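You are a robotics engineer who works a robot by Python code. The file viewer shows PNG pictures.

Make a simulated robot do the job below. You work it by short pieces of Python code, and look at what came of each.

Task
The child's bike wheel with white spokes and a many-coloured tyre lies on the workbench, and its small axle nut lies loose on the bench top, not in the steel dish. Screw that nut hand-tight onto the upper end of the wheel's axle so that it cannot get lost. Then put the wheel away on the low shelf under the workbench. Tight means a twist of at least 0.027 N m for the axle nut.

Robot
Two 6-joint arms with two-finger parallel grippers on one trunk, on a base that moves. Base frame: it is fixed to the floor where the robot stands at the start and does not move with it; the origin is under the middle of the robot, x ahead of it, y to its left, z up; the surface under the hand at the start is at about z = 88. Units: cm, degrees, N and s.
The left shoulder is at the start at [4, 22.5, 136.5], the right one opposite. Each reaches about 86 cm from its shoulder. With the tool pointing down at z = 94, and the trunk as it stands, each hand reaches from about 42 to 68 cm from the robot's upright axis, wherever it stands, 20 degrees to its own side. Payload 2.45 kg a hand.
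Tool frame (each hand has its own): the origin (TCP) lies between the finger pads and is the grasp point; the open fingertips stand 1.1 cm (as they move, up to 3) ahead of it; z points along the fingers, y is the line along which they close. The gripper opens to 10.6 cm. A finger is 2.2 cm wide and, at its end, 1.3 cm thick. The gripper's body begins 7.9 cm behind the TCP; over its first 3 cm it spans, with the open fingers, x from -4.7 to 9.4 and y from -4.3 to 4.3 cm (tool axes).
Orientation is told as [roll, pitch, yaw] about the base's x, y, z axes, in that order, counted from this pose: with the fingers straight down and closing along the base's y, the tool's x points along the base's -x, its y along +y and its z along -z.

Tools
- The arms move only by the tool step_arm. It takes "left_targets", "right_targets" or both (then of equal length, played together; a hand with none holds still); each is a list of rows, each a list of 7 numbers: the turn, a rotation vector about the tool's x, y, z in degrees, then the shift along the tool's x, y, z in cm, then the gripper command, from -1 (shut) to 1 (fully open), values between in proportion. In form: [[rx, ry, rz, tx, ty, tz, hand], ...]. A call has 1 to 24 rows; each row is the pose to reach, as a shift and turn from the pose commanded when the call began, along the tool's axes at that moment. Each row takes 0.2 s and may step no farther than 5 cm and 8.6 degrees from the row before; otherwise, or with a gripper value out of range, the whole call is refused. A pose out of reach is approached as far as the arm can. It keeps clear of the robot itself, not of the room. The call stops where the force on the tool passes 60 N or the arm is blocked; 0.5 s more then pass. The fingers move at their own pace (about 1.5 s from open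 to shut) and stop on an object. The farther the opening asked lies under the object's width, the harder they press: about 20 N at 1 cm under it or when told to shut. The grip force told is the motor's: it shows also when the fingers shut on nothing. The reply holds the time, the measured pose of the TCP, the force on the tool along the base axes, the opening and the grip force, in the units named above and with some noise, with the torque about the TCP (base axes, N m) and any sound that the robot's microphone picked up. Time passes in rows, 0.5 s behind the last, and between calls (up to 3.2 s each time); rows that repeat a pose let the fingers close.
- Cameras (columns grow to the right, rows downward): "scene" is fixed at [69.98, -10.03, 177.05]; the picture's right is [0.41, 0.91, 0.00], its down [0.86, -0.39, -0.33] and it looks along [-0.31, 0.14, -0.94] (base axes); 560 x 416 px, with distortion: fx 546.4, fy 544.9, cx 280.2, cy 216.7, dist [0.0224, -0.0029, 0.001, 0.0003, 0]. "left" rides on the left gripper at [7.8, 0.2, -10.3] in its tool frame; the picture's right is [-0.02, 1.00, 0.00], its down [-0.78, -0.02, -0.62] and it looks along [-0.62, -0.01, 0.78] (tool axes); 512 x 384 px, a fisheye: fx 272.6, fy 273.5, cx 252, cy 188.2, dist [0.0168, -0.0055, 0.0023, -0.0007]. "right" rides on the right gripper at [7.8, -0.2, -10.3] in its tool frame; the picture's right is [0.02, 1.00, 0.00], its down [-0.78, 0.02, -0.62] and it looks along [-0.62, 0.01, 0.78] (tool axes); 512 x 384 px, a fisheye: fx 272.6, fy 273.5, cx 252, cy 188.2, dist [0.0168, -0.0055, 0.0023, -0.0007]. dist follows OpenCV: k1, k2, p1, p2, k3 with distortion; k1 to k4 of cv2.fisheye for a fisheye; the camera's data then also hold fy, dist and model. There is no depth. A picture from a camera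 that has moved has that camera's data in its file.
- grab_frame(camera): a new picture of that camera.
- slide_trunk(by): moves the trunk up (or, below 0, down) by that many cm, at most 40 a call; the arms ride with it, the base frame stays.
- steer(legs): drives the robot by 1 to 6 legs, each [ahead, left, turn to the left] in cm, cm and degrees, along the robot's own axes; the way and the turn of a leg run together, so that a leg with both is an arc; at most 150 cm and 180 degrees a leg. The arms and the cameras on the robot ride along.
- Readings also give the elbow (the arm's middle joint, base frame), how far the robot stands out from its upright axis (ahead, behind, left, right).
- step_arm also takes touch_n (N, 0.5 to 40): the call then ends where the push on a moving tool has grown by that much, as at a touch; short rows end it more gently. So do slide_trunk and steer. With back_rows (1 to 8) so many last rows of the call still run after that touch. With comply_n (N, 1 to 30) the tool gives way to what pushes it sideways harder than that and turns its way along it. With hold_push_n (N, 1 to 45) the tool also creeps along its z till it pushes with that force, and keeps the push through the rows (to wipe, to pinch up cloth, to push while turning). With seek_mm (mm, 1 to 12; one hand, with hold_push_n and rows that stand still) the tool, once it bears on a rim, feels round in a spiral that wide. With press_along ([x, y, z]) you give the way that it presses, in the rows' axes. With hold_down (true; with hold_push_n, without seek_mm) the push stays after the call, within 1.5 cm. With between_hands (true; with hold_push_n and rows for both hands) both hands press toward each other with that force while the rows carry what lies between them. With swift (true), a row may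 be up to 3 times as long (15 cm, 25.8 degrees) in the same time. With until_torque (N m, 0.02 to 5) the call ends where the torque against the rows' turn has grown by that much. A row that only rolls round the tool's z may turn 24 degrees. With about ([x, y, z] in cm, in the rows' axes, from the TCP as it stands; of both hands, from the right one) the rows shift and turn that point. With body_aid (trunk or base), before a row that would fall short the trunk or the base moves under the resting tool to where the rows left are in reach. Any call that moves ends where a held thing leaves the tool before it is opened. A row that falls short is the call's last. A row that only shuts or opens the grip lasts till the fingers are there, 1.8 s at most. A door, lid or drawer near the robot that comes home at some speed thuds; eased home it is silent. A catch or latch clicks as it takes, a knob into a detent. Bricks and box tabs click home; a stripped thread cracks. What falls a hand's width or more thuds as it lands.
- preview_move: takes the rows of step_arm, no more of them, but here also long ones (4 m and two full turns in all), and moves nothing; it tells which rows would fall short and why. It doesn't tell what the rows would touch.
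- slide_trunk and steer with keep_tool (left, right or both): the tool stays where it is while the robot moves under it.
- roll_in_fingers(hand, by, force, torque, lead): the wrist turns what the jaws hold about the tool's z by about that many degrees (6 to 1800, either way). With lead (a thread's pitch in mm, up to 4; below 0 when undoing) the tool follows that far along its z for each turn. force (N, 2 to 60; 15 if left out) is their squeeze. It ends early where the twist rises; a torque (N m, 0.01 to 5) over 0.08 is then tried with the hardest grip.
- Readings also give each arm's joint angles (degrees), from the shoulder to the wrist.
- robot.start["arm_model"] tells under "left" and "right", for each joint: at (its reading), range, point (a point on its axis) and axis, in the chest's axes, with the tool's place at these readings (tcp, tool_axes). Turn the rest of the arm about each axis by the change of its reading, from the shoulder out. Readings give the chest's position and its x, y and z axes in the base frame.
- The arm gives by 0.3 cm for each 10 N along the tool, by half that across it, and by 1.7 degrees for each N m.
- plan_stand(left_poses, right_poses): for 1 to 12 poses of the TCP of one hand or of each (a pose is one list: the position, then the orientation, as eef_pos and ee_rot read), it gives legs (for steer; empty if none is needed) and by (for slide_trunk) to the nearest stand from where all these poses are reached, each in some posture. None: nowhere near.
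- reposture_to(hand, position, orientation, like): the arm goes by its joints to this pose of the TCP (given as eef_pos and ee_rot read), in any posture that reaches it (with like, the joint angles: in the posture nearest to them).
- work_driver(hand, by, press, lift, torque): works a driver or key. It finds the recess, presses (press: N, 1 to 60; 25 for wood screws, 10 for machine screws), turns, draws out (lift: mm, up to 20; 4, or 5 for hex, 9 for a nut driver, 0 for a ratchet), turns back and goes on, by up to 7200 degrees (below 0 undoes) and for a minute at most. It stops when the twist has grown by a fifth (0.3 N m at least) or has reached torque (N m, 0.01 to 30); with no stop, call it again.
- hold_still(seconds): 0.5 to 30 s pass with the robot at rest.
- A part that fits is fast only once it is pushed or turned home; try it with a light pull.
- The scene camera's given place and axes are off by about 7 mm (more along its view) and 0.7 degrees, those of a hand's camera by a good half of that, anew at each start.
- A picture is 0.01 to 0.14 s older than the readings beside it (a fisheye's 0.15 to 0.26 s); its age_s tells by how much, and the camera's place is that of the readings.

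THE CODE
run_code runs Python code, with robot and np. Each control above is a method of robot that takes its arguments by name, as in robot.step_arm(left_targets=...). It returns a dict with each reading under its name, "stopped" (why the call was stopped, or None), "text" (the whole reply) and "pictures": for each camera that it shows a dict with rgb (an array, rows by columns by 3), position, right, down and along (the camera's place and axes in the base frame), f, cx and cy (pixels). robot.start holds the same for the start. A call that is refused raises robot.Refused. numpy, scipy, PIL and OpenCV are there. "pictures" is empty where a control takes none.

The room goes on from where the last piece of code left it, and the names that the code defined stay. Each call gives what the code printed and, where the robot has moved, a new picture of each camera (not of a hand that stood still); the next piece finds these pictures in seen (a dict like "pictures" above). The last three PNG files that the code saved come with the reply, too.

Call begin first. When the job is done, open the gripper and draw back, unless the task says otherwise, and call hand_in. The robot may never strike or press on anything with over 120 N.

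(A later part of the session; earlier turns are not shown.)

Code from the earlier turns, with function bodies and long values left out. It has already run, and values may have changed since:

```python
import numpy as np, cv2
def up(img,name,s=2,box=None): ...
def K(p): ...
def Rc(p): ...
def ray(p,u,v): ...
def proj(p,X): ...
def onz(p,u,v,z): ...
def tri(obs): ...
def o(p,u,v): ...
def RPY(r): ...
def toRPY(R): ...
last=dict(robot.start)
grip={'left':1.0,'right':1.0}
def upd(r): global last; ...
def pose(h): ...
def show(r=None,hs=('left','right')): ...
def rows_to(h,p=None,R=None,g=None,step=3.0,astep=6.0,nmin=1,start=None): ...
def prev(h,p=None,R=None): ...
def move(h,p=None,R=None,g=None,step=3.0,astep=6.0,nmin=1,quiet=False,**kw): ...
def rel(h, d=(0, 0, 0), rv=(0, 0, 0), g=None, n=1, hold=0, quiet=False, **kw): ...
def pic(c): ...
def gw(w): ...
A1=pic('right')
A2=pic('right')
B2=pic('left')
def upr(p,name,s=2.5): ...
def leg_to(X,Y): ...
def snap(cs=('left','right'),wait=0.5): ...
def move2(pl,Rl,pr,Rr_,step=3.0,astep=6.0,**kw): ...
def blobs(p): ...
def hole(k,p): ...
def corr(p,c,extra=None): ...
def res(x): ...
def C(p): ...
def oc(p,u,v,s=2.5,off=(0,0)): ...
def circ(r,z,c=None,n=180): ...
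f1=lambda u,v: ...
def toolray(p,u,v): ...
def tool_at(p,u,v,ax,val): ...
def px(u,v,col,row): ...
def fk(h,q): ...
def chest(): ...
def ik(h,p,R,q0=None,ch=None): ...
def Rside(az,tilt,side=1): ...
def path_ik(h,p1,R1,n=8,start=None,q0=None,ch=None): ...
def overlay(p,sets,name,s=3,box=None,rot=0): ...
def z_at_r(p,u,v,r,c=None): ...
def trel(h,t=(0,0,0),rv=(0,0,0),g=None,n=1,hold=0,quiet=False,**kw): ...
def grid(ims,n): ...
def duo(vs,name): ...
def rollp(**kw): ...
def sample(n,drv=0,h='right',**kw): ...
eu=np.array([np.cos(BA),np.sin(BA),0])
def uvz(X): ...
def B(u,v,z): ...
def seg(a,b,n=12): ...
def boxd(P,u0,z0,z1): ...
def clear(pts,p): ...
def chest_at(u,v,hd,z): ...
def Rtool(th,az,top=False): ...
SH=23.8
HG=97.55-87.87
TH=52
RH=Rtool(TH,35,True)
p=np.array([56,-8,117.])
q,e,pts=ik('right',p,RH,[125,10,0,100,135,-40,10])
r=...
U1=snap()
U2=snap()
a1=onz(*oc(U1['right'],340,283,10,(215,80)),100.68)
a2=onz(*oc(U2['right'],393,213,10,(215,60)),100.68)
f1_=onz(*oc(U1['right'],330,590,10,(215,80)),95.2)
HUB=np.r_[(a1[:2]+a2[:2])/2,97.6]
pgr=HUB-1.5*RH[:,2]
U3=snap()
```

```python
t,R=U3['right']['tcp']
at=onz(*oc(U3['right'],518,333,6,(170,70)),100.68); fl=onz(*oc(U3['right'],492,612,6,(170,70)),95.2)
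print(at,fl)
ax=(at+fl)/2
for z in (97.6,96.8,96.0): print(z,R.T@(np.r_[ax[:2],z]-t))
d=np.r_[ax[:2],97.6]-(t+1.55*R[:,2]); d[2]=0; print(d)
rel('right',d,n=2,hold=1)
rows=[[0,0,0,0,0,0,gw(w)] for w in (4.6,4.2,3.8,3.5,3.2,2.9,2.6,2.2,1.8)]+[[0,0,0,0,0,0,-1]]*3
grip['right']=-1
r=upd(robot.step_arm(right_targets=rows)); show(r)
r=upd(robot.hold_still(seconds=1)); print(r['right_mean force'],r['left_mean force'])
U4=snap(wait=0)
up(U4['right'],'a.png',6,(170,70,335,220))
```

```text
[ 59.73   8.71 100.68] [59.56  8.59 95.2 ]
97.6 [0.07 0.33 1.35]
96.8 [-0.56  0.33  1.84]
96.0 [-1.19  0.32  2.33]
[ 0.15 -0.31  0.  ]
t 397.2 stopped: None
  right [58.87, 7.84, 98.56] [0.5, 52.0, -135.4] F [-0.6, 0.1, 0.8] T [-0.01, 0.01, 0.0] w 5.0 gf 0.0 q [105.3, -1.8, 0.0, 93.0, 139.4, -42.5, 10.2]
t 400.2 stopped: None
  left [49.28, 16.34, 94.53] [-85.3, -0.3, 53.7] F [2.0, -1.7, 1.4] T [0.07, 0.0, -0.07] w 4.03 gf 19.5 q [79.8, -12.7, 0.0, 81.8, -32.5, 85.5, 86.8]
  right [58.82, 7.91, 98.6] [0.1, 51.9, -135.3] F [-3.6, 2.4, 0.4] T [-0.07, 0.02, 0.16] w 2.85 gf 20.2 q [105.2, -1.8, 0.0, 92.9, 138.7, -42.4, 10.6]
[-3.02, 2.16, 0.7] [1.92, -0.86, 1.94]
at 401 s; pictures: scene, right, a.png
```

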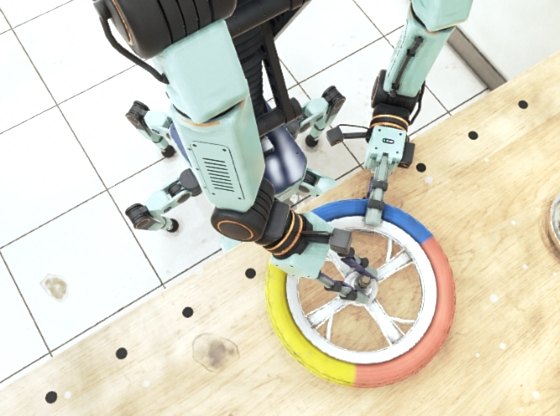

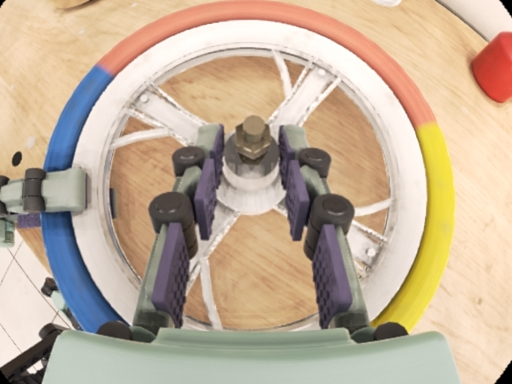

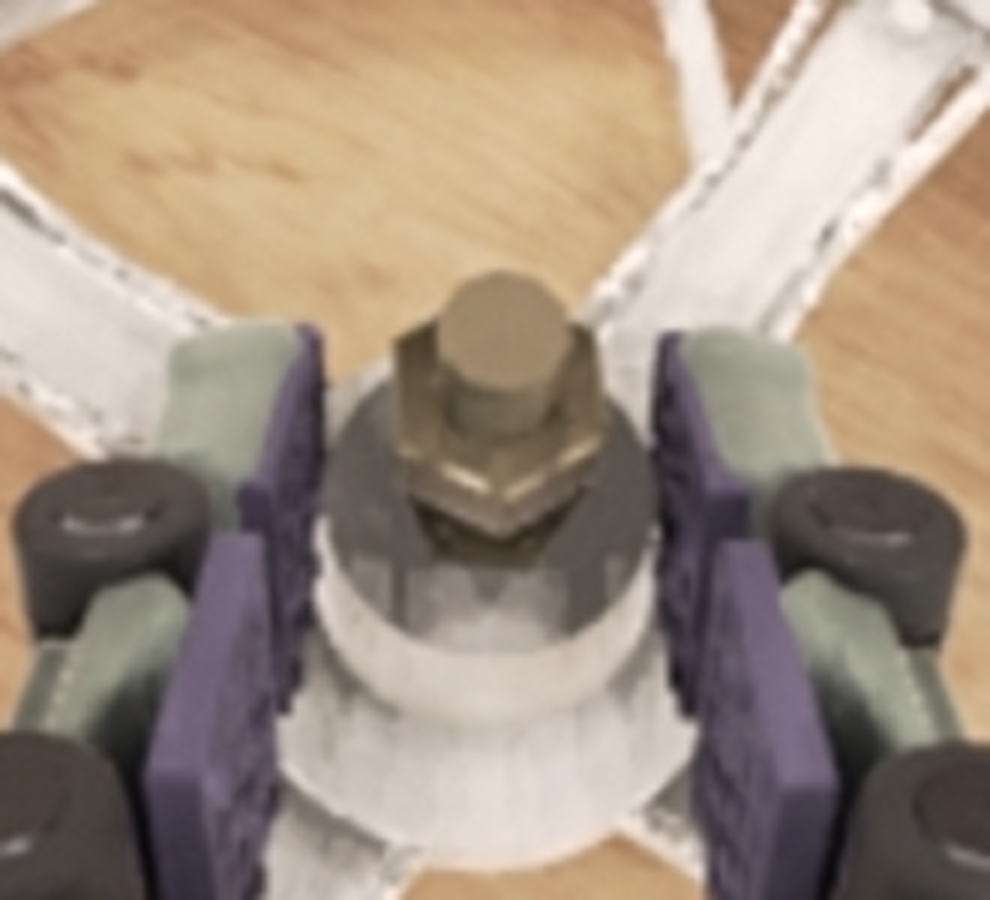

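```python
rows=[[0,0,0,0,0,0,gw(w)] for w in (3.5,4.2,4.8,5.4,6.0,6.2,6.2,6.2)]
grip['left']=gw(6.2)
r=upd(robot.step_arm(left_targets=rows)); show(r)
r=trel('left',(0,0,-9),n=9,hold=1,touch_n=4); show(r,('right',))
Y0=snap()
r=rel('right',(0,0,2),n=8,hold=2)
r=upd(robot.hold_still(seconds=2)); print(r['right_mean force']); show(r,('right',))
Y1=snap(wait=0)
r=upd(robot.hold_still(seconds=10)); print(r['right_mean force']); show(r,('right',))
Y2=snap(wait=0)
up(np.hstack([np.rot90(x['left']['rgb'][0:220,120:340],-1) for x in (Y0,Y1,Y2)]),'a.png',2.2)
up(np.hstack([x['right']['rgb'][100:220,205:300] for x in (Y0,Y1,Y2)]),'b.png',5)
```

```text
t 404.1 stopped: None
  left [49.27, 16.33, 94.54] [-85.3, -0.3, 53.7] F [-0.4, -0.9, -0.5] T [0.03, 0.0, 0.02] w 6.22 gf 0.0 q [79.8, -12.7, 0.0, 81.9, -32.5, 85.5, 86.9]
  right [58.86, 7.86, 98.6] [-0.4, 52.0, -136.0] F [-2.0, 1.6, -0.2] T [0.12, 0.19, 0.04] w 2.85 gf 20.4 q [105.2, -1.7, 0.0, 92.8, 138.5, -42.5, 11.1]
t 408.3 stopped: None
  left [41.98, 21.75, 95.17] [-85.3, -0.3, 53.7] F [0.0, -0.4, -0.2] T [0.02, 0.01, 0.02] w 6.22 gf 0.0 q [80.6, -4.2, 0.0, 95.9, -41.1, 96.3, 79.2]
t 408.3 stopped: None
  right [58.78, 7.8, 98.48] [-0.3, 52.0, -135.7] F [-1.8, 1.3, -0.6] T [0.11, 0.22, 0.03] w 2.85 gf 19.8 q [105.2, -1.7, 0.0, 92.8, 138.5, -42.4, 11.1]
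t 410.9 stopped: None
  right [58.86, 7.77, 100.43] [0.2, 51.9, -135.5] F [0.4, -0.5, -8.2] T [-0.02, 0.07, 0.04] w 2.85 gf 20.0 q [108.5, -1.8, 0.0, 95.5, 138.4, -41.9, 11.3]
[0.03, -0.01, -7.71]
t 412.9 stopped: None
  right [58.85, 7.77, 100.43] [0.2, 51.9, -135.5] F [0.1, 0.0, -7.4] T [-0.06, 0.09, 0.0] w 2.85 gf 19.8 q [108.5, -1.8, 0.0, 95.5, 138.5, -41.9, 11.3]
[0.06, 0.01, -7.84]
t 422.9 stopped: None
  right [58.84, 7.77, 100.44] [0.2, 51.9, -135.5] F [-0.2, 0.4, -7.8] T [-0.04, 0.07, -0.02] w 2.85 gf 19.6 q [108.5, -1.8, 0.0, 95.5, 138.5, -41.9, 11.3]
at 423 s; pictures: scene, right, left, a.png, b.png
```

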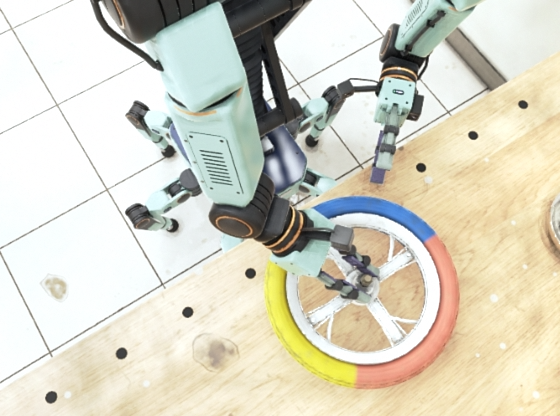

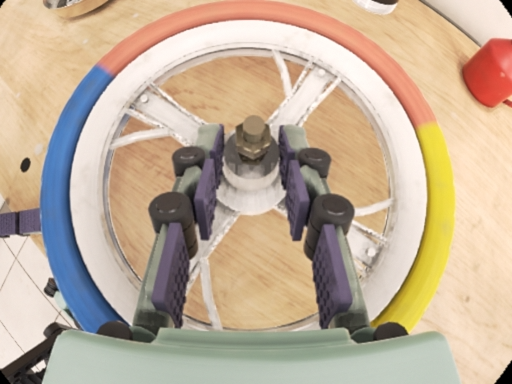

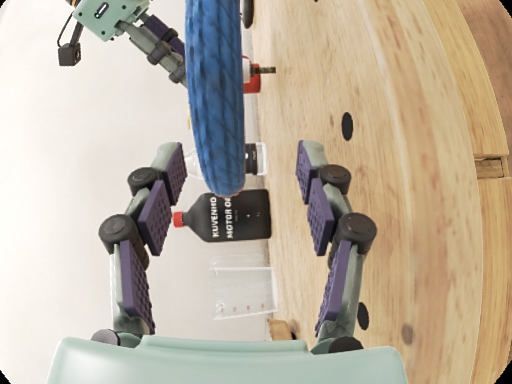

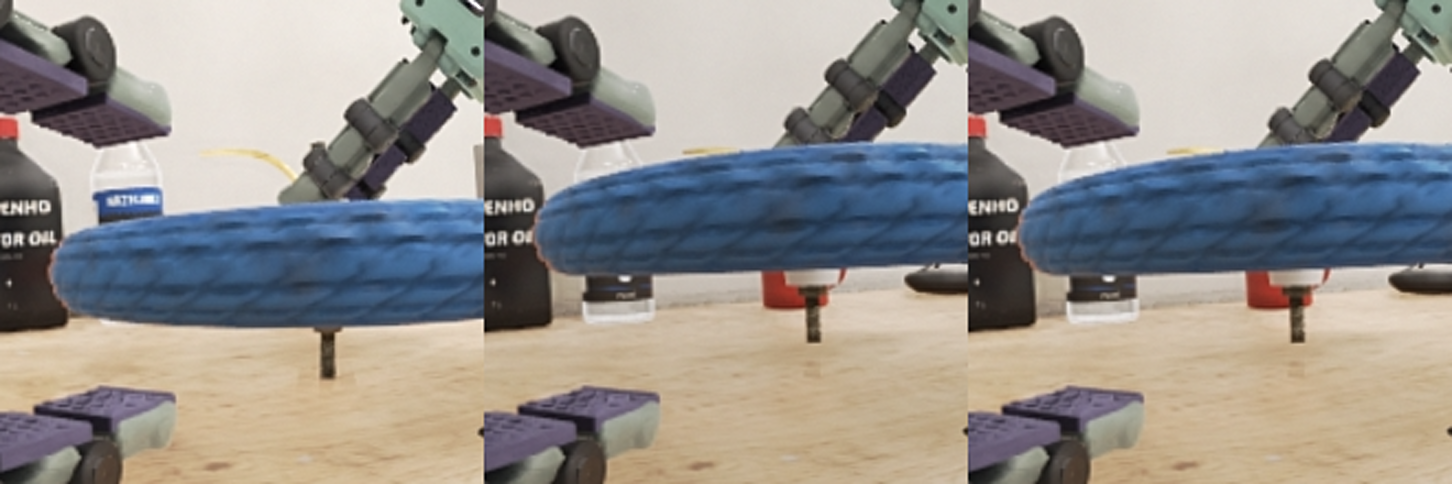

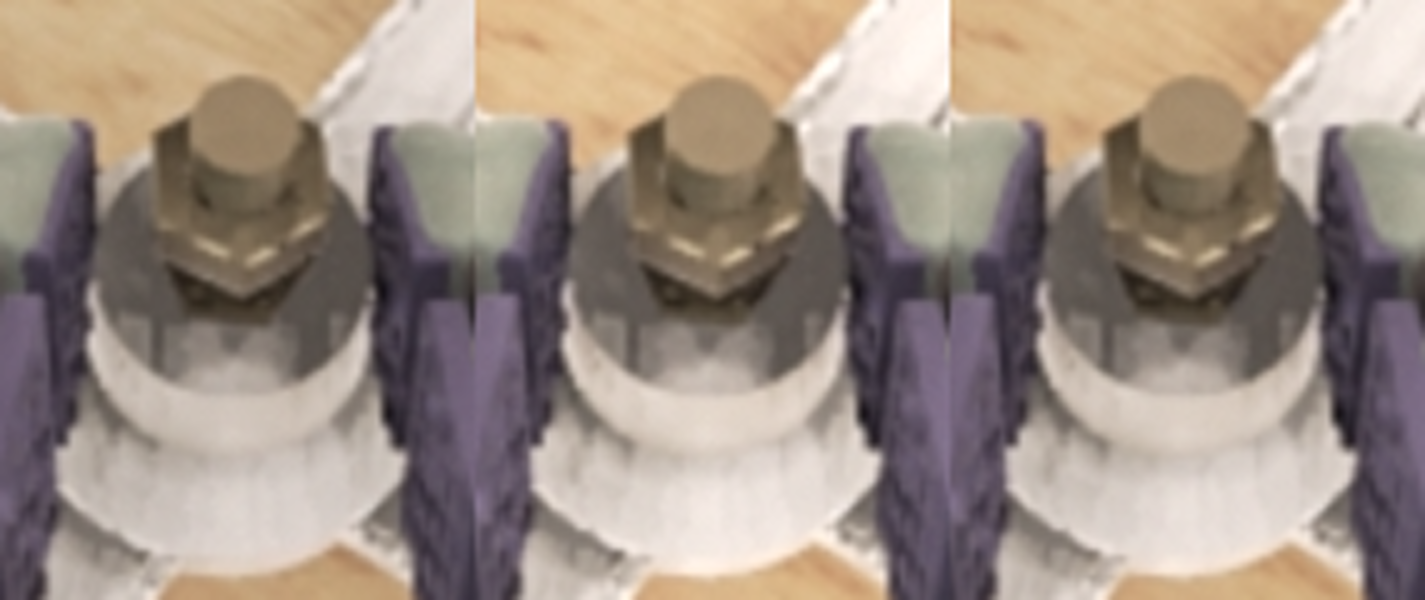

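```python
trel('left',(0,0,-2),n=2,hold=0,quiet=True)
rel('left',(0,5,12),n=6,hold=1)
def RB(a,l,z):
    x,y,hd=last['robot x, y, heading']; h_=np.radians(hd)
    return np.array([x+a*np.cos(h_)-l*np.sin(h_),y+a*np.sin(h_)+l*np.cos(h_),z])
pl=RB(42,30,104); Rl=RPY([0,-40,9.3-45]); path_ik('left',pl,Rl,4)
move('left',pl,Rl,g=1.0)
rel('right',(0,0,3),n=6,hold=1)
R=Rtool(TH,28,True); hub=B(53,-1,102.6); p=hub-1.5*R[:,2]; path_ik('right',p,R,3)
move('right',p,R,step=0.8,astep=1.5)
```

```text
t 426.1 stopped: None
  left [40.49, 27.61, 107.26] [-85.3, -0.3, 53.7] F [-0.1, 0.0, -0.2] T [-0.01, -0.01, 0.01] w 6.22 gf 0.0 q [101.8, 11.4, 0.0, 119.5, -55.9, 93.4, 73.5]
   [109.61  29.35   0.   119.17 -74.59  68.41  55.33] 0.0 elbow [ 23.57  52.9  143.05] wrist [ 23.77  46.62 112.05]
   [119.4   44.22   0.   119.01 -89.97  42.64  42.32] 0.0 elbow [ 16.67  58.64 145.2 ] wrist [ 24.26  50.9  115.49]
   [ 129.48   56.88    0.    119.94 -106.15   18.12   32.6 ] 0.0 elbow [  9.89  62.2  145.36] wrist [ 24.17  53.31 118.58]
   [139.62  71.2    0.   122.18 -94.89  -7.23  -6.77] 0.0 elbow [  2.87  64.7  142.43] wrist [ 23.25  54.24 120.62]
t 429.8 stopped: None
  left [35.19, 44.8, 104.13] [-9.9, -42.0, -25.5] F [-0.1, 0.2, 0.1] T [-0.03, -0.02, -0.02] w 10.55 gf 0.1 q [135.7, 65.0, 0.0, 120.5, -152.6, 3.6, 61.8]
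t 431.3 stopped: None
  right [59.0, 7.84, 103.41] [0.2, 51.8, -135.4] F [-0.5, 0.2, -7.6] T [-0.09, 0.09, -0.02] w 2.85 gf 19.8 q [113.2, -2.0, 0.0, 98.7, 137.4, -40.9, 13.0]
   [114.97  -3.47   0.   105.42 144.48 -44.7    8.36] 0.0 elbow [ 35.73  -4.84 147.41] wrist [ 43.82  -3.91 116.84]
   [116.13  -5.5    0.   111.43 150.77 -49.04   5.42] 0.0 elbow [ 35.25  -3.75 147.99] wrist [ 40.86  -3.71 116.86]
   [116.92  -8.1    0.   117.01 156.35 -53.76   4.03] 0.0 elbow [ 34.71  -2.35 148.32] wrist [ 37.92  -3.5  116.88]
t 433.8 stopped: None
  right [51.33, 6.68, 103.4] [0.7, 52.2, -142.0] F [-0.1, -0.2, -7.7] T [-0.07, 0.08, -0.02] w 2.85 gf 19.5 q [116.7, -8.0, 0.0, 117.1, 156.5, -54.1, 3.3]
at 434 s; pictures: scene, right, left
```

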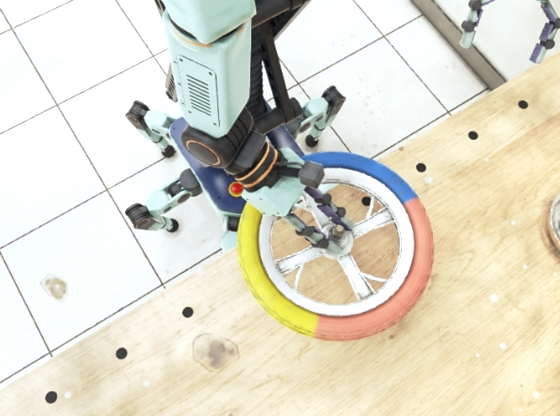

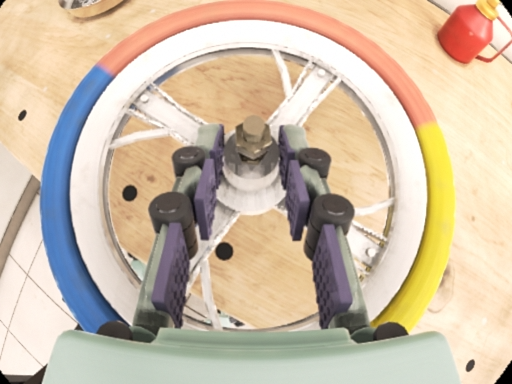

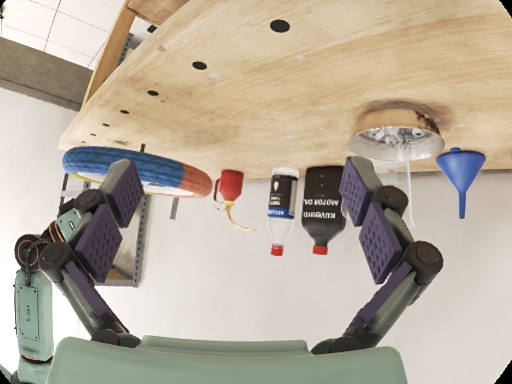

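```python
tg=B(-31.5,19,0)
r=upd(robot.steer(legs=[leg_to(tg[0],tg[1])])); show(r); print(r['robot x, y, heading'],r['stands out'],uvz(np.array(r['chest position'])))
pl=RB(40,27,110); Rl=RPY([0,0,9.3-20]); q,e,_=ik('left',pl,Rl,[135,5,0,110,0,-25,-20]); print(q,e)
r=upd(robot.reposture_to(hand='left',position=list(map(float,pl)),orientation=list(map(float,toRPY(Rl))),like=list(map(float,q)))); show(r)
print(uvz(pose('right')[0]),uvz(pose('left')[0]))
```

```text
t 439.0 stopped: None
  left [3.61, 48.84, 104.26] [-9.9, -42.1, -25.4] F [0.2, 0.1, -0.9] T [-0.03, -0.01, -0.02] w 10.55 gf 0.1 q [135.8, 65.1, 0.0, 120.6, -155.4, 3.6, 64.6]
  right [19.84, 10.85, 103.43] [0.3, 52.2, -142.9] F [0.3, 0.2, -7.8] T [-0.08, 0.11, -0.02] w 2.85 gf 19.8 q [116.7, -8.3, 0.0, 117.1, 157.0, -54.2, 3.9]
[-33.34, 13.97, 9.2] [56.1, 33.8, 59.9, 38.9] [-30.67  19.26 136.39]
[142.85  14.4    0.   121.67 -30.35 -23.14  -0.17] 1.6423682518922257e-12
t 443.1 stopped: None
  left [1.8, 47.11, 110.01] [0.0, 0.1, -10.8] F [0.5, 0.4, 0.2] T [-0.02, 0.0, 0.03] w 10.55 gf 0.1 q [142.5, 14.6, 0.0, 121.5, -30.7, -23.1, -0.1]
  right [19.9, 10.74, 103.45] [0.2, 52.2, -142.9] F [0.4, 0.2, -7.3] T [-0.06, 0.1, 0.03] w 2.85 gf 19.3 q [116.5, -8.3, 0.0, 116.9, 157.0, -54.3, 3.8]
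[ 21.37   7.38 103.45] [  9.39  46.2  110.01]
at 443 s; pictures: scene, right, left
```

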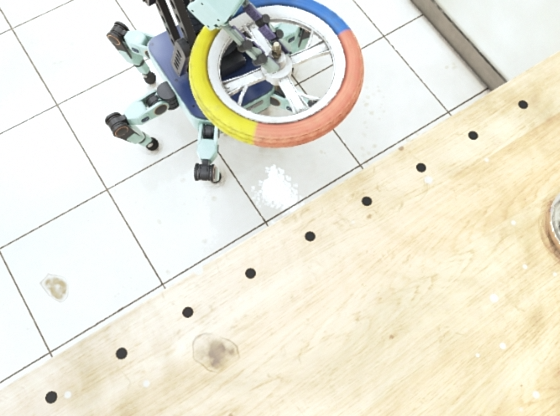

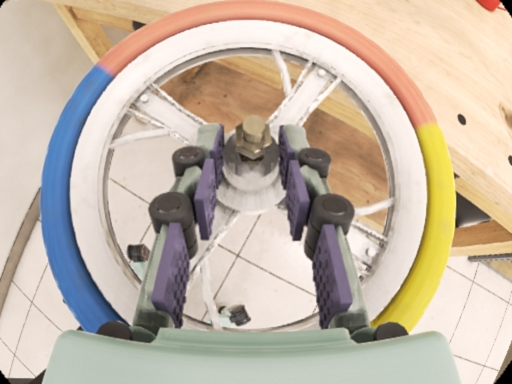

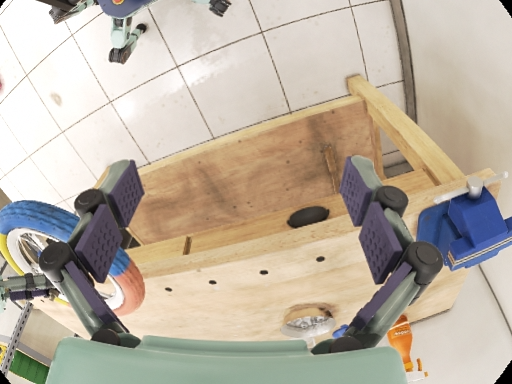

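```python
Z0=snap()
for uv in ((420,215),(435,200),(505,175),(470,190),(420,240)): print('vice',uvz(onz(*oc(Z0['left'],*uv,1),86)))
r=upd(robot.slide_trunk(by=-40,touch_n=8)); show(r); print(r['trunk travel left (down, up)'])
r=upd(robot.slide_trunk(by=float(r['trunk travel left (down, up)'][0])+0.2,touch_n=8)); show(r); print(r['trunk travel left (down, up)'],r['chest position'],r['stands out'])
Z1=snap()
```

```text
vice [45.81 69.08 86.  ]
vice [42.82 72.32 86.  ]
vice [43.09 91.64 86.  ]
vice [43.56 81.32 86.  ]
vice [54.62 69.91 86.  ]
t 469.0 stopped: None
  left [1.81, 47.14, 69.93] [-0.1, 0.2, -10.7] F [0.2, 0.2, 0.4] T [0.0, 0.03, -0.01] w 10.55 gf 0.0 q [142.3, 14.8, 0.0, 121.6, -31.2, -22.9, 0.3]
  right [19.91, 10.82, 63.38] [0.2, 52.2, -142.9] F [-0.7, 0.1, -7.5] T [-0.05, 0.1, 0.03] w 2.85 gf 18.9 q [116.2, -8.2, 0.0, 116.7, 157.0, -54.3, 3.7]
[-7.6, 42.9]
t 474.4 stopped: None
  left [1.87, 47.01, 62.71] [0.0, 0.2, -10.8] F [-0.2, -0.2, 1.0] T [0.02, 0.0, -0.03] w 10.55 gf 0.0 q [142.5, 14.7, 0.0, 121.6, -31.0, -23.0, 0.1]
  right [19.88, 10.68, 56.18] [0.2, 52.2, -142.9] F [0.1, 0.3, -8.4] T [-0.12, 0.13, 0.01] w 2.85 gf 19.3 q [116.5, -8.2, 0.0, 117.0, 156.9, -54.3, 3.8]
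[-0.2, 50.3] [-33.33, 14.0, 89.25] [56.1, 33.8, 38.9, 38.9]
at 475 s; pictures: scene, right, left
```

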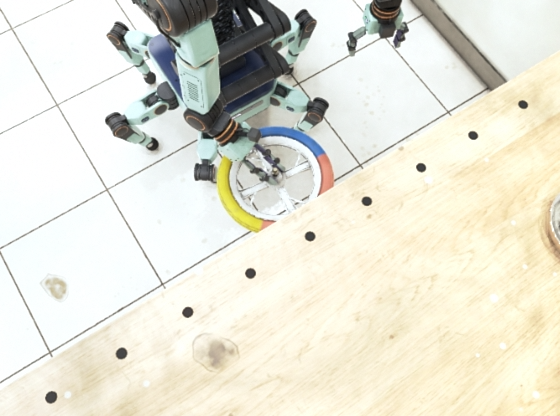

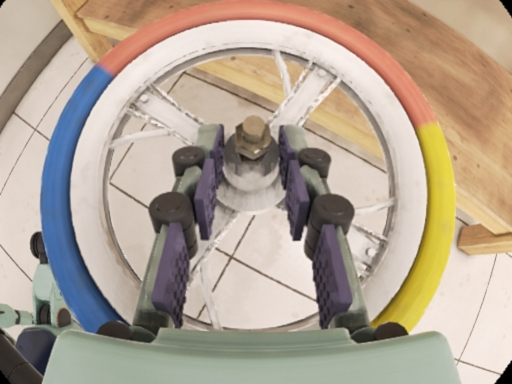

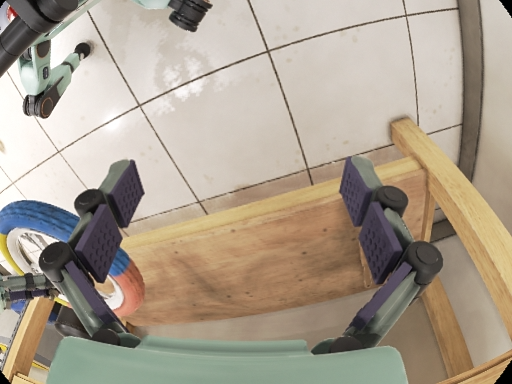

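```python
ur,vr,_=uvz(np.array(last['chest position'])); print(ur,vr)
s0=pose('left')
P1,R1=RB(40,22.5,60),RPY([0,0,9.2]); P2,R2=RB(41,22.5,48),RPY([0,-42,9.2]); P3,R3=RB(40,24,47),RPY([0,-40,9.2-55])
q=path_ik('left',P1,R1,2); q=path_ik('left',P2,R2,3,(P1,R1),q); q=path_ik('left',P3,R3,3,(P2,R2),q)
print()
Ra=Rtool(TH,26,True); Pa=B(ur+60,vr-14,42)-1.5*Ra[:,2]
Rb=Rtool(TH,14,True); Pb=B(ur+69.5,vr-18,SH+HG+3.5)-1.5*Rb[:,2]
q=path_ik('right',Pa,Ra,4); q=path_ik('right',Pb,Rb,4,(Pa,Ra),q)
```

```text
-30.64756860850893 19.215336020656462
   [139.86   7.4    0.   121.59 -17.75 -18.91   2.33] 0.0 elbow [-10.67  44.59 111.94] wrist [ 2.22 44.8  83.05]
   [137.42   0.5    0.   121.33  -1.31 -16.03   1.19] 0.0 elbow [ -8.95  40.91 111.13] wrist [ 2.5  42.59 81.7 ]
   [131.18   0.53   0.   128.52   1.51  11.4   -1.69] 0.0 elbow [ -6.74  41.27 108.37] wrist [-2.35 41.8  77.05]
   [119.44   0.48   0.   131.21   0.21  39.82  -0.4 ] 0.0 elbow [ -3.44  41.76 102.59] wrist [-6.9  41.06 71.15]
   [103.92   0.36   0.   127.73   0.    65.86  -0.12] 0.0 elbow [-0.98 42.08 94.12] wrist [-10.84  40.43  64.12]
   [104.73  17.87   0.   125.93 -22.06  58.67 -19.03] 0.0 elbow [-4.07 51.49 94.18] wrist [-11.08  45.4   63.95]
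   [106.89  30.27   0.   121.02 -43.72  43.42 -27.57] 0.0 elbow [-7.97 57.37 94.51] wrist [-9.9  50.1  63.79]
   [108.24  35.41   0.   113.84 -73.38  31.01 -17.81] 0.0 elbow [-9.97 59.53 94.67] wrist [-7.46 54.07 63.62]

   [110.34  -5.57   0.   110.01 156.3  -52.75   2.19] 0.0 elbow [ 4.67  0.4  97.64] wrist [ 7.91  0.13 66.18]
   [104.18  -3.67   0.   102.17 155.16 -50.72   1.96] 0.0 elbow [ 5.63 -0.54 94.24] wrist [ 9.68 -0.14 62.88]
   [ 97.99  -2.23   0.    93.57 153.68 -48.26   2.74] 0.0 elbow [ 6.15 -1.29 90.75] wrist [11.44 -0.41 59.58]
   [ 91.59  -1.13   0.    83.99 151.76 -45.29   4.53] 0.0 elbow [ 6.23 -1.9  87.11] wrist [13.21 -0.67 56.28]
   [ 88.36  -0.88   0.    76.72 152.96 -41.47   6.6 ] 0.0 elbow [ 6.08 -2.07 85.27] wrist [15.18 -0.48 55.03]
   [ 84.68  -0.68   0.    68.53 153.98 -37.13   8.78] 0.0 elbow [ 5.78 -2.23 83.2 ] wrist [17.2  -0.26 53.77]
   [ 80.31  -0.53   0.    58.96 154.63 -32.04  11.26] 0.0 elbow [ 5.25 -2.4  80.77] wrist [19.26 -0.02 52.52]
   [ 74.71  -0.42   0.    46.9  154.16 -25.69  14.78] 0.0 elbow [ 4.3  -2.62 77.74] wrist [21.36  0.25 51.26]
at 475 s; pictures: none, as the robot has not moved
```

```python
move('left',P1,R1); move('left',P2,R2); move('left',P3,R3)
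move('right',Pa,Ra,step=1.0,astep=2)
Z2=snap()
Pb=B(ur+69.5,vr-18,SH+HG+4.5)-1.5*Rb[:,2]
move('right',Pb,Rb,step=0.7,astep=1.5,touch_n=5)
Z3=snap()
up(np.rot90(Z3['left']['rgb'],2),'a.png',2.5); print(uvz(pose('right')[0]),last['chest position'])
```

```text
t 476.3 stopped: None
  left [2.46, 42.62, 59.91] [-0.1, -0.3, 9.3] F [-0.5, 0.6, 0.3] T [-0.01, 0.0, 0.0] w 10.55 gf 0.0 q [137.3, 0.9, 0.0, 121.4, -2.0, -15.8, 1.8]
t 479.2 stopped: None
  left [3.43, 42.55, 48.03] [-0.1, -41.8, 9.4] F [0.5, 0.6, -0.5] T [-0.04, 0.01, -0.01] w 10.55 gf 0.1 q [103.6, -0.4, 0.0, 127.4, 0.5, 65.7, 0.5]
t 481.7 stopped: None
  left [2.26, 44.37, 47.03] [0.2, -40.2, -46.1] F [0.2, -0.6, 0.3] T [-0.04, 0.02, -0.05] w 10.55 gf 0.0 q [107.6, 35.3, 0.0, 113.0, -74.1, 31.3, -17.2]
t 485.3 stopped: None
  right [27.18, 9.26, 42.8] [-0.1, 52.0, -144.5] F [-0.3, -0.1, -7.8] T [-0.06, 0.1, -0.02] w 2.85 gf 20.2 q [90.6, -1.1, 0.0, 82.9, 151.5, -45.2, 4.6]
t 491.6 stopped: None
  right [37.21, 7.12, 38.86] [0.2, 51.9, -156.5] F [-0.3, 0.2, -8.1] T [-0.03, 0.09, 0.02] w 2.85 gf 19.5 q [75.9, -0.6, 0.0, 48.1, 154.8, -25.5, 14.2]
[37.87  0.99 38.85] [-33.42, 13.83, 89.6]
at 492 s; pictures: scene, right, left, a.png
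```

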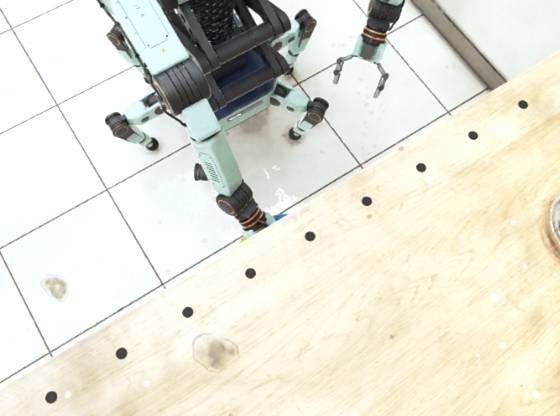

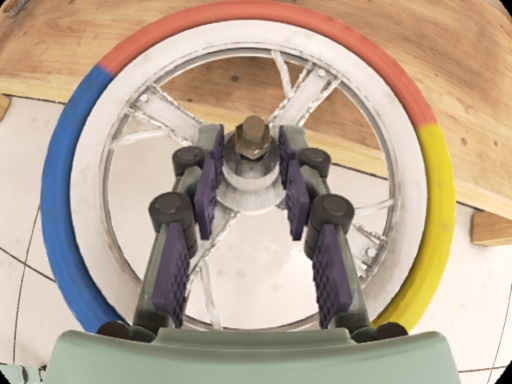

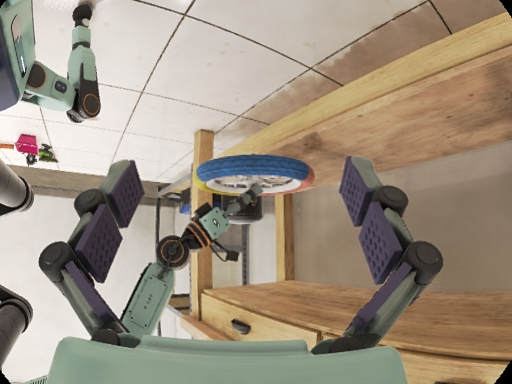

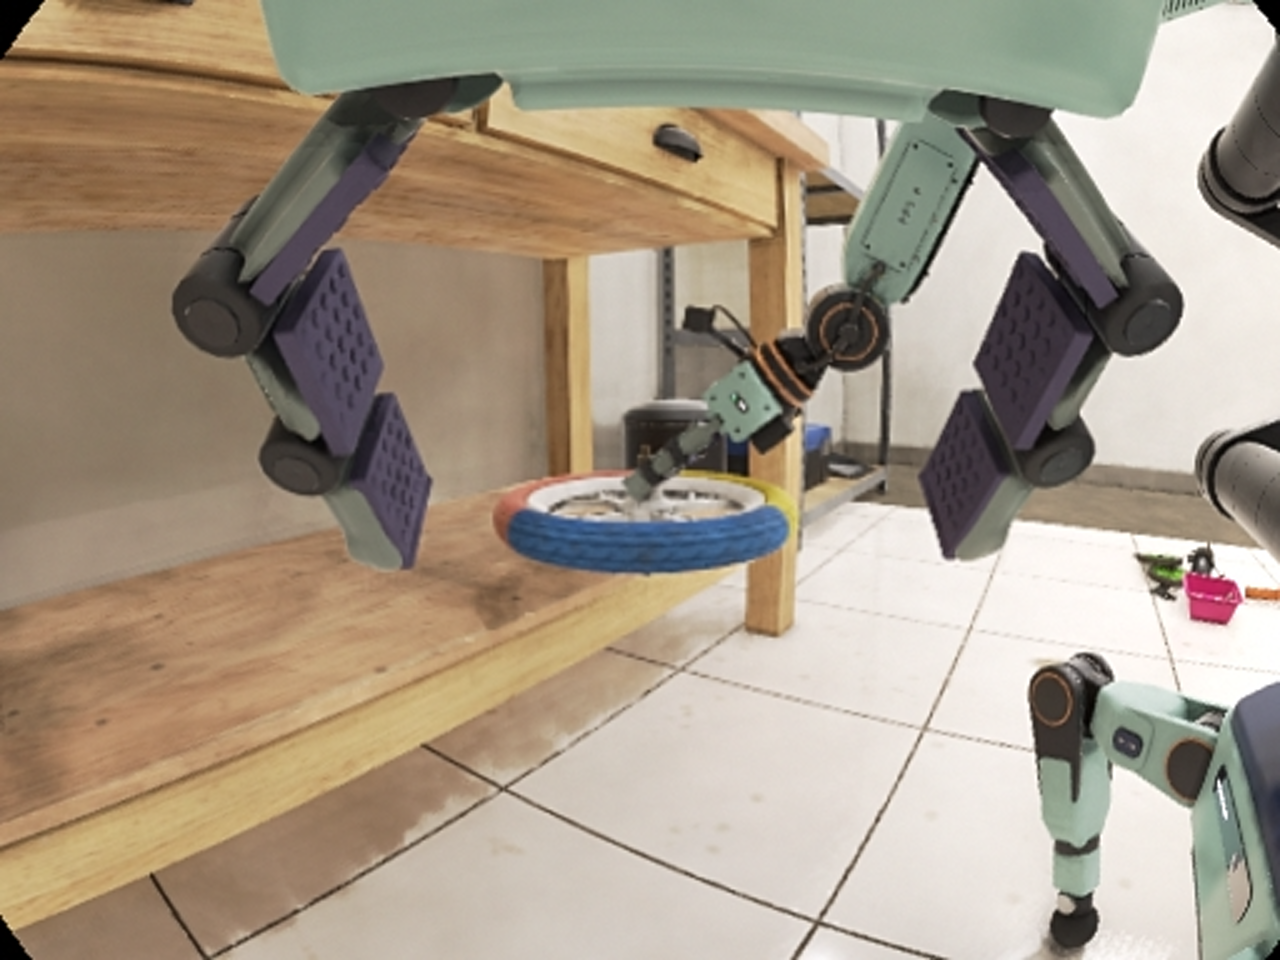

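```python
def orot(p,u,v): return oc(p,1279-u,959-v)
ZL=Z3['left']; ZR=Z3['right']
X,e=tri([orot(ZL,380,670),oc(A2,1085,341),oc(B2,739,311),oc(A1,972,195)]); print('knot',uvz(X),e)
X,e=tri([orot(ZL,774,232),oc(A2,360,797),oc(B2,10,728),oc(A1,437,436)]); print('drawer corner',uvz(X),e)
X,e=tri([orot(ZL,489,131),oc(A2,1175,722),oc(B2,602,780),oc(A1,1032,386)]); print('drawer mid',uvz(X),e)
def line_v(u,z,v0=-50,v1=80,n=60): return np.array([B(u,v,z) for v in np.linspace(v0,v1,n)])
cp,cR=chest(); pts=fk('right',last['right_joint angles'])[2]@cR.T+cp
sets=[(line_v(48.5,23.9),(255,0,0)),(line_v(48,71),(255,0,0)),(line_v(42.2,82.5),(0,0,255)),(np.vstack([seg(pts[3],pts[4],8),seg(pts[4],pts[5],20)]),(255,0,255)),(np.vstack([seg(pts[3],pts[4],8),seg(pts[4],pts[5],20)])+B(3.9,0,2.2),(0,0,255))]
overlay(ZL,sets,'a.png',3,(60,0,512,384),2)
overlay(ZR,sets[:1],'b.png',2.5)
```

```text
knot [49.58 26.27 24.22] [0.05, 0.06, 0.29, 0.24]
drawer corner [ 48.62 -50.32  70.43] [0.55, 0.35, 0.39, 0.25]
drawer mid [47.93 13.34 70.79] [0.76, 0.15, 0.3, 0.95]
at 492 s; pictures: a.png, b.png
```

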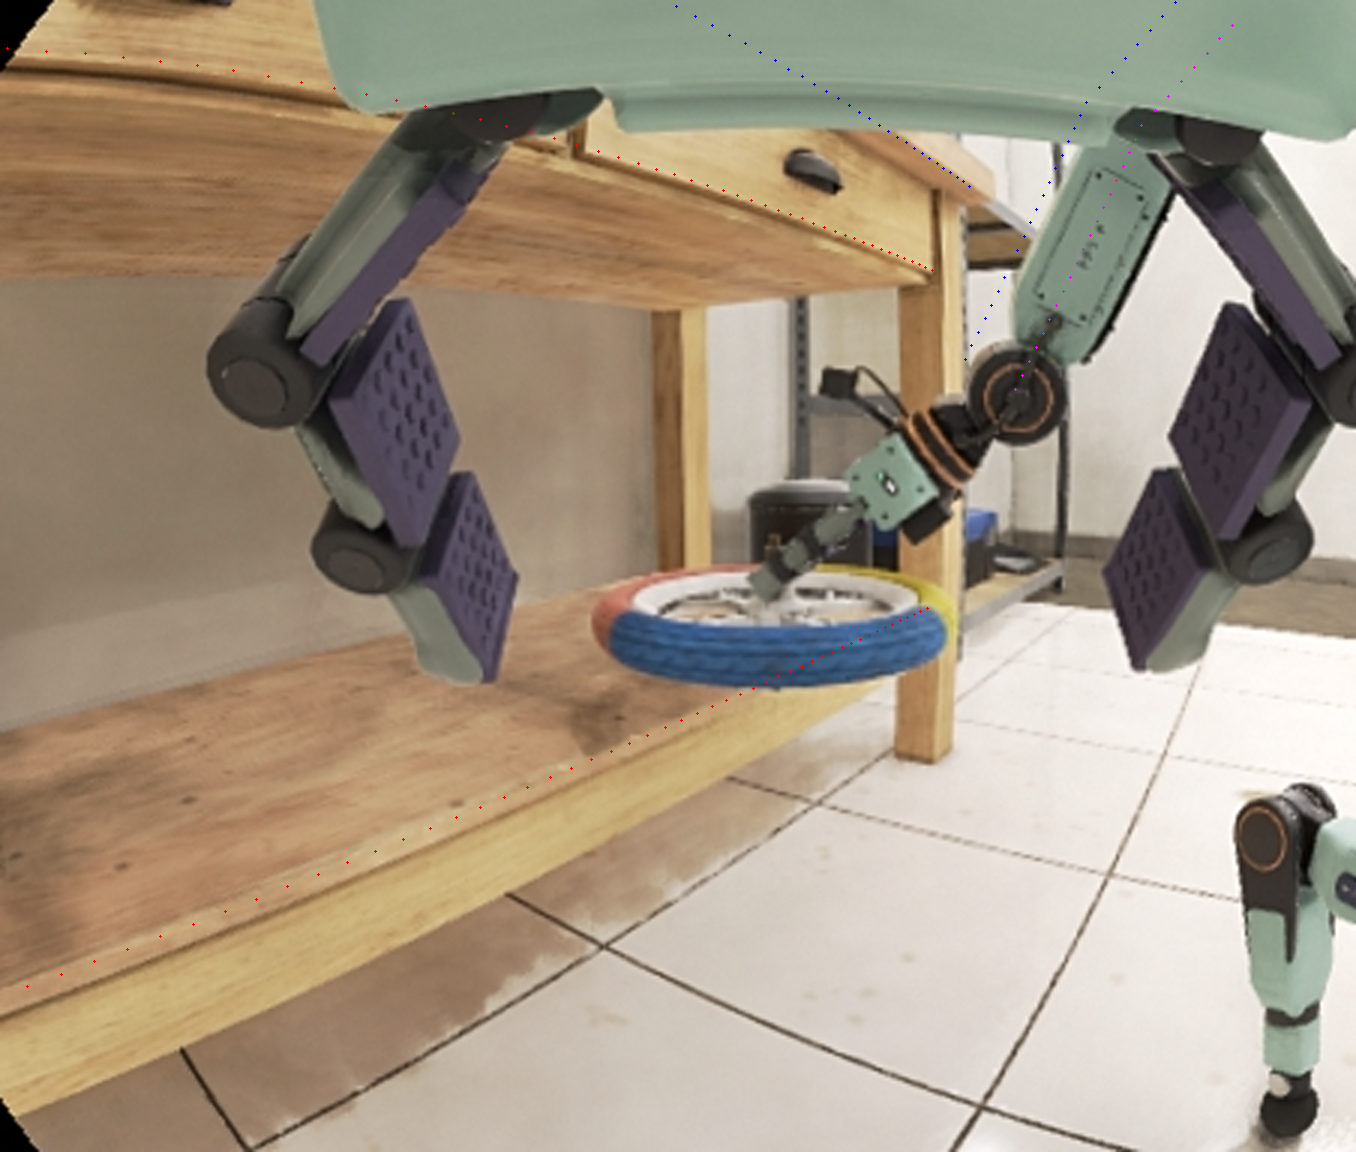

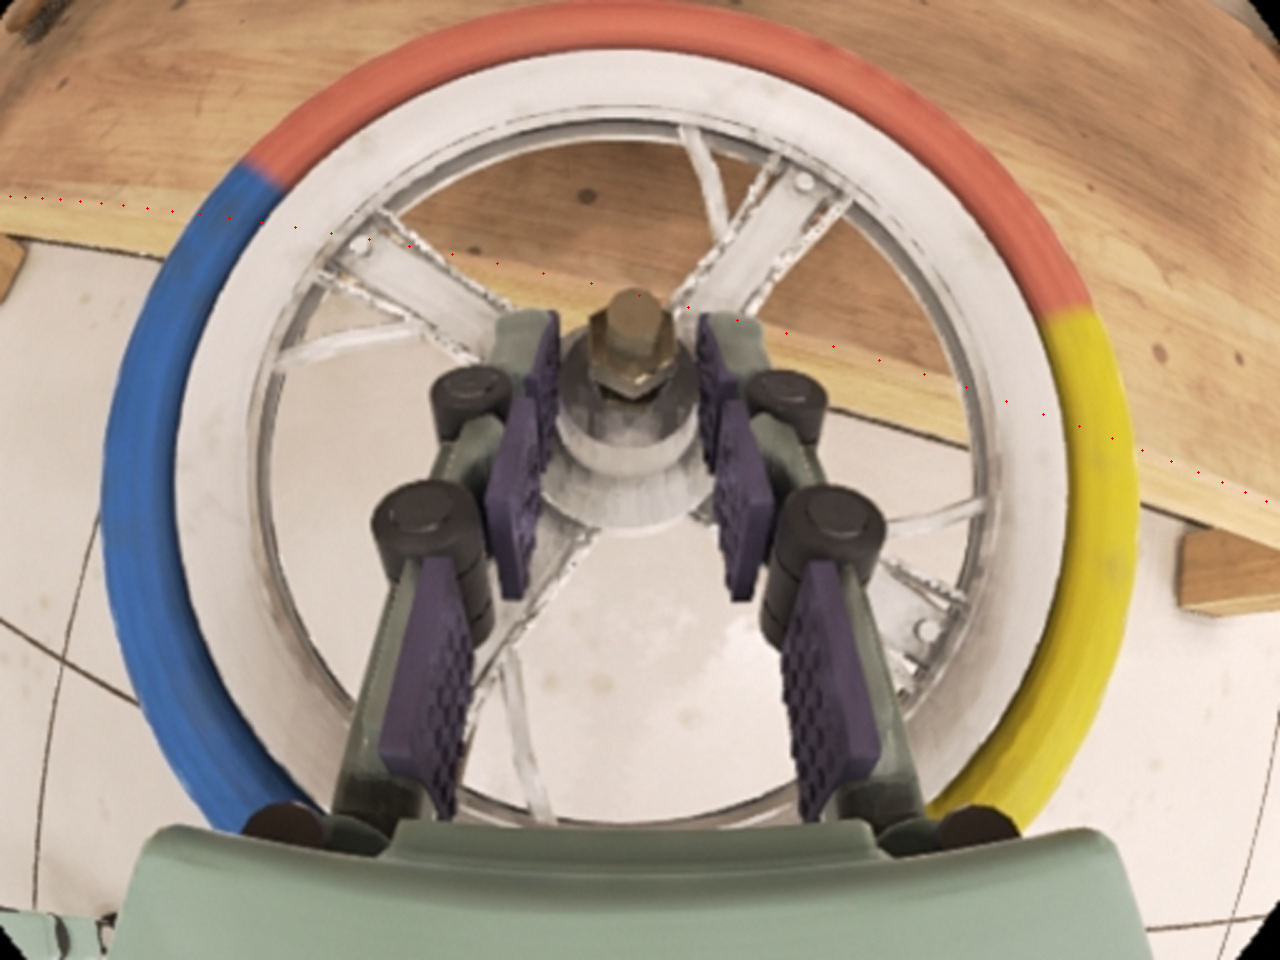

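```python
SH=24.3
r=upd(robot.steer(legs=[[15,0,0]],touch_n=6)); show(r); print(r['robot x, y, heading'],uvz(np.array(r['chest position'])))
ur,vr,_=uvz(np.array(last['chest position']))
Pc=B(ur+70.5,vr-18,SH+HG+2.0)-1.5*Rb[:,2]; path_ik('right',Pc,Rb,2)
move('right',Pc,Rb,step=0.4,astep=1,touch_n=4)
Z4=snap()
def clear2(pts):
    P=np.vstack([seg(pts[1],pts[3]),seg(pts[3],pts[4],5),seg(pts[4],pts[5],30),seg(pts[5],pts[6],3)])
    return round(float(boxd(P,48,69.5,88).min()),1),round(float(boxd(P,44.5,73,78).min()),1),round(float(boxd(P,42.2,82.5,88).min()),1)
cp,cR=chest(); pts=fk('right',last['right_joint angles'])[2]@cR.T+cp
hub=pose('right')[0]+1.5*pose('right')[1][:,2]; print('hub',uvz(hub),last['chest position'])
for tgt in (64,65,66,67): print(tgt,clear2(pts+eu*(tgt-uvz(hub)[0])))
up(np.rot90(Z4['left']['rgb'],2),'a.png',2.5)
```

```text
t 496.2 stopped: None
  left [17.32, 46.53, 47.06] [0.1, -40.0, -46.0] F [-0.5, 0.4, -0.8] T [0.0, 0.0, 0.01] w 10.55 gf 0.1 q [107.6, 35.2, 0.0, 113.1, -73.8, 31.4, -17.3]
  right [52.14, 9.43, 38.83] [0.2, 51.9, -156.5] F [-0.4, 0.9, -8.3] T [-0.05, 0.11, -0.03] w 2.85 gf 19.6 q [76.0, -0.7, 0.0, 48.3, 154.9, -25.6, 14.1]
[-18.7, 16.57, 8.9] [-15.54  19.07  89.48]
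   [ 73.06  -0.49   0.    43.14 152.26 -23.76  16.83] 0.0 elbow [18.87 -0.34 77.07] wrist [36.86  2.7  51.24]
   [ 69.36  -0.42   0.    36.57 148.71 -21.33  20.67] 0.0 elbow [18.02 -0.51 75.15] wrist [37.27  2.71 50.26]
t 497.9 stopped: None
  right [52.91, 9.51, 37.0] [0.2, 51.9, -156.5] F [0.0, -0.3, -7.9] T [-0.05, 0.1, -0.01] w 2.85 gf 19.5 q [69.3, -0.5, 0.0, 36.6, 149.3, -21.1, 20.1]
hub [54.9   1.11 36.09] [-18.45, 16.3, 89.48]
64 (11.9, 10.8, 15.7)
65 (11.0, 10.0, 15.0)
66 (10.2, 9.1, 14.4)
67 (9.3, 8.3, 13.7)
at 498 s; pictures: scene, right, left, a.png
```

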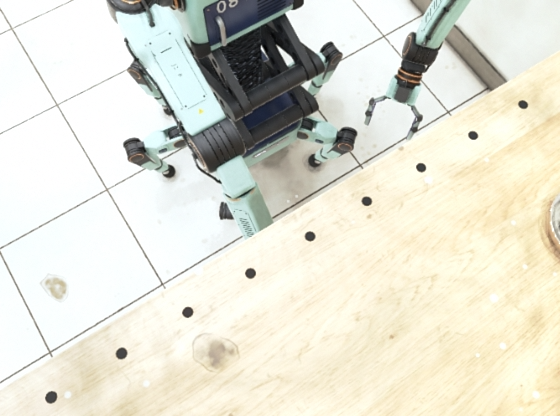

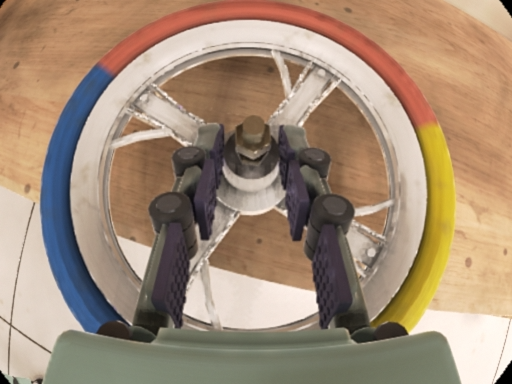

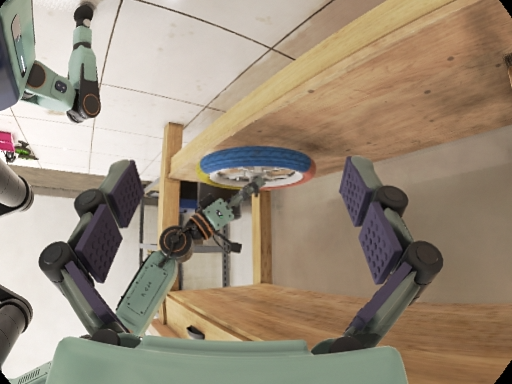

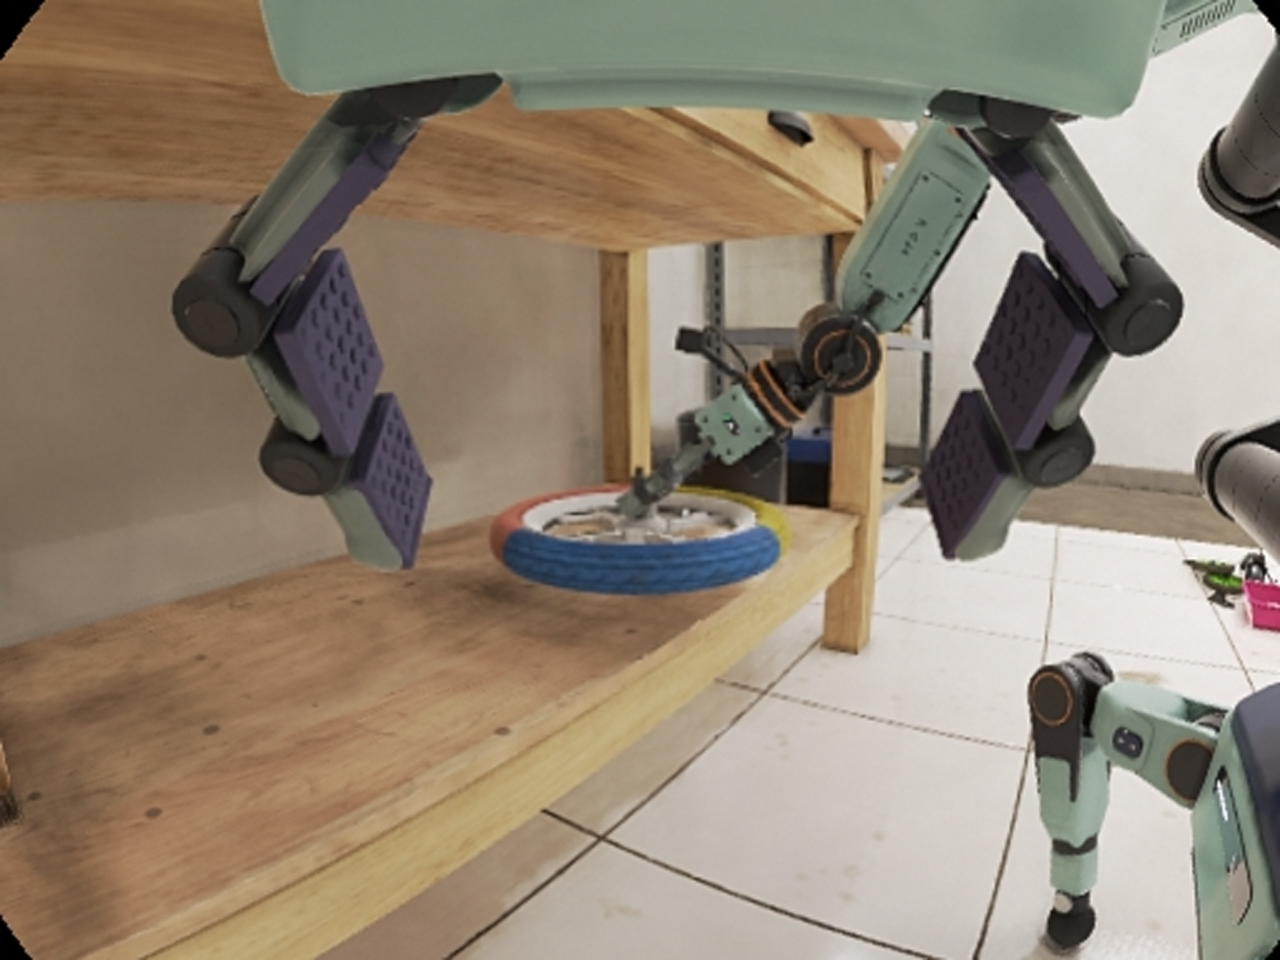

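```python
r=upd(robot.steer(legs=[[8,0,0]],touch_n=6)); show(r); print(r['robot x, y, heading'],uvz(np.array(r['chest position'])))
Z5=snap()
cp,cR=chest(); pts=fk('right',last['right_joint angles'])[2]@cR.T+cp
hub=pose('right')[0]+1.5*pose('right')[1][:,2]; print('hub',uvz(hub),clear2(pts),'left',uvz(pose('left')[0]),uvz(np.array(last['left_elbow'])))
va=uvz(pts[5])[1]
sets=[(np.array([B(48,va,z) for z in np.linspace(69.5,82,12)]+[B(u,va,69.5) for u in np.linspace(48,60,12)]),(255,0,0)),(np.vstack([seg(pts[3],pts[4],8),seg(pts[4],pts[5],20)]),(255,0,255))]
overlay(Z5['left'],sets,'a.png',4,(40,120,340,384),2)
```

```text
t 501.3 stopped: None
  left [25.24, 47.78, 47.18] [0.3, -40.1, -46.0] F [0.0, 0.4, 0.9] T [0.04, 0.02, 0.06] w 10.55 gf 0.1 q [107.6, 35.2, 0.0, 113.1, -73.8, 31.4, -17.3]
  right [60.87, 11.01, 37.08] [0.3, 52.0, -156.5] F [0.5, 0.4, -7.8] T [-0.07, 0.13, 0.0] w 2.85 gf 19.4 q [69.3, -0.5, 0.0, 36.6, 149.4, -21.2, 20.0]
[-10.79, 17.2, 8.9] [-7.55 18.98 89.63]
hub [62.97  1.32 36.11] (12.7, 11.6, 16.2) left [32.61 43.09 47.16] [22.63 60.05 94.85]
at 502 s; pictures: scene, right, left, a.png
```

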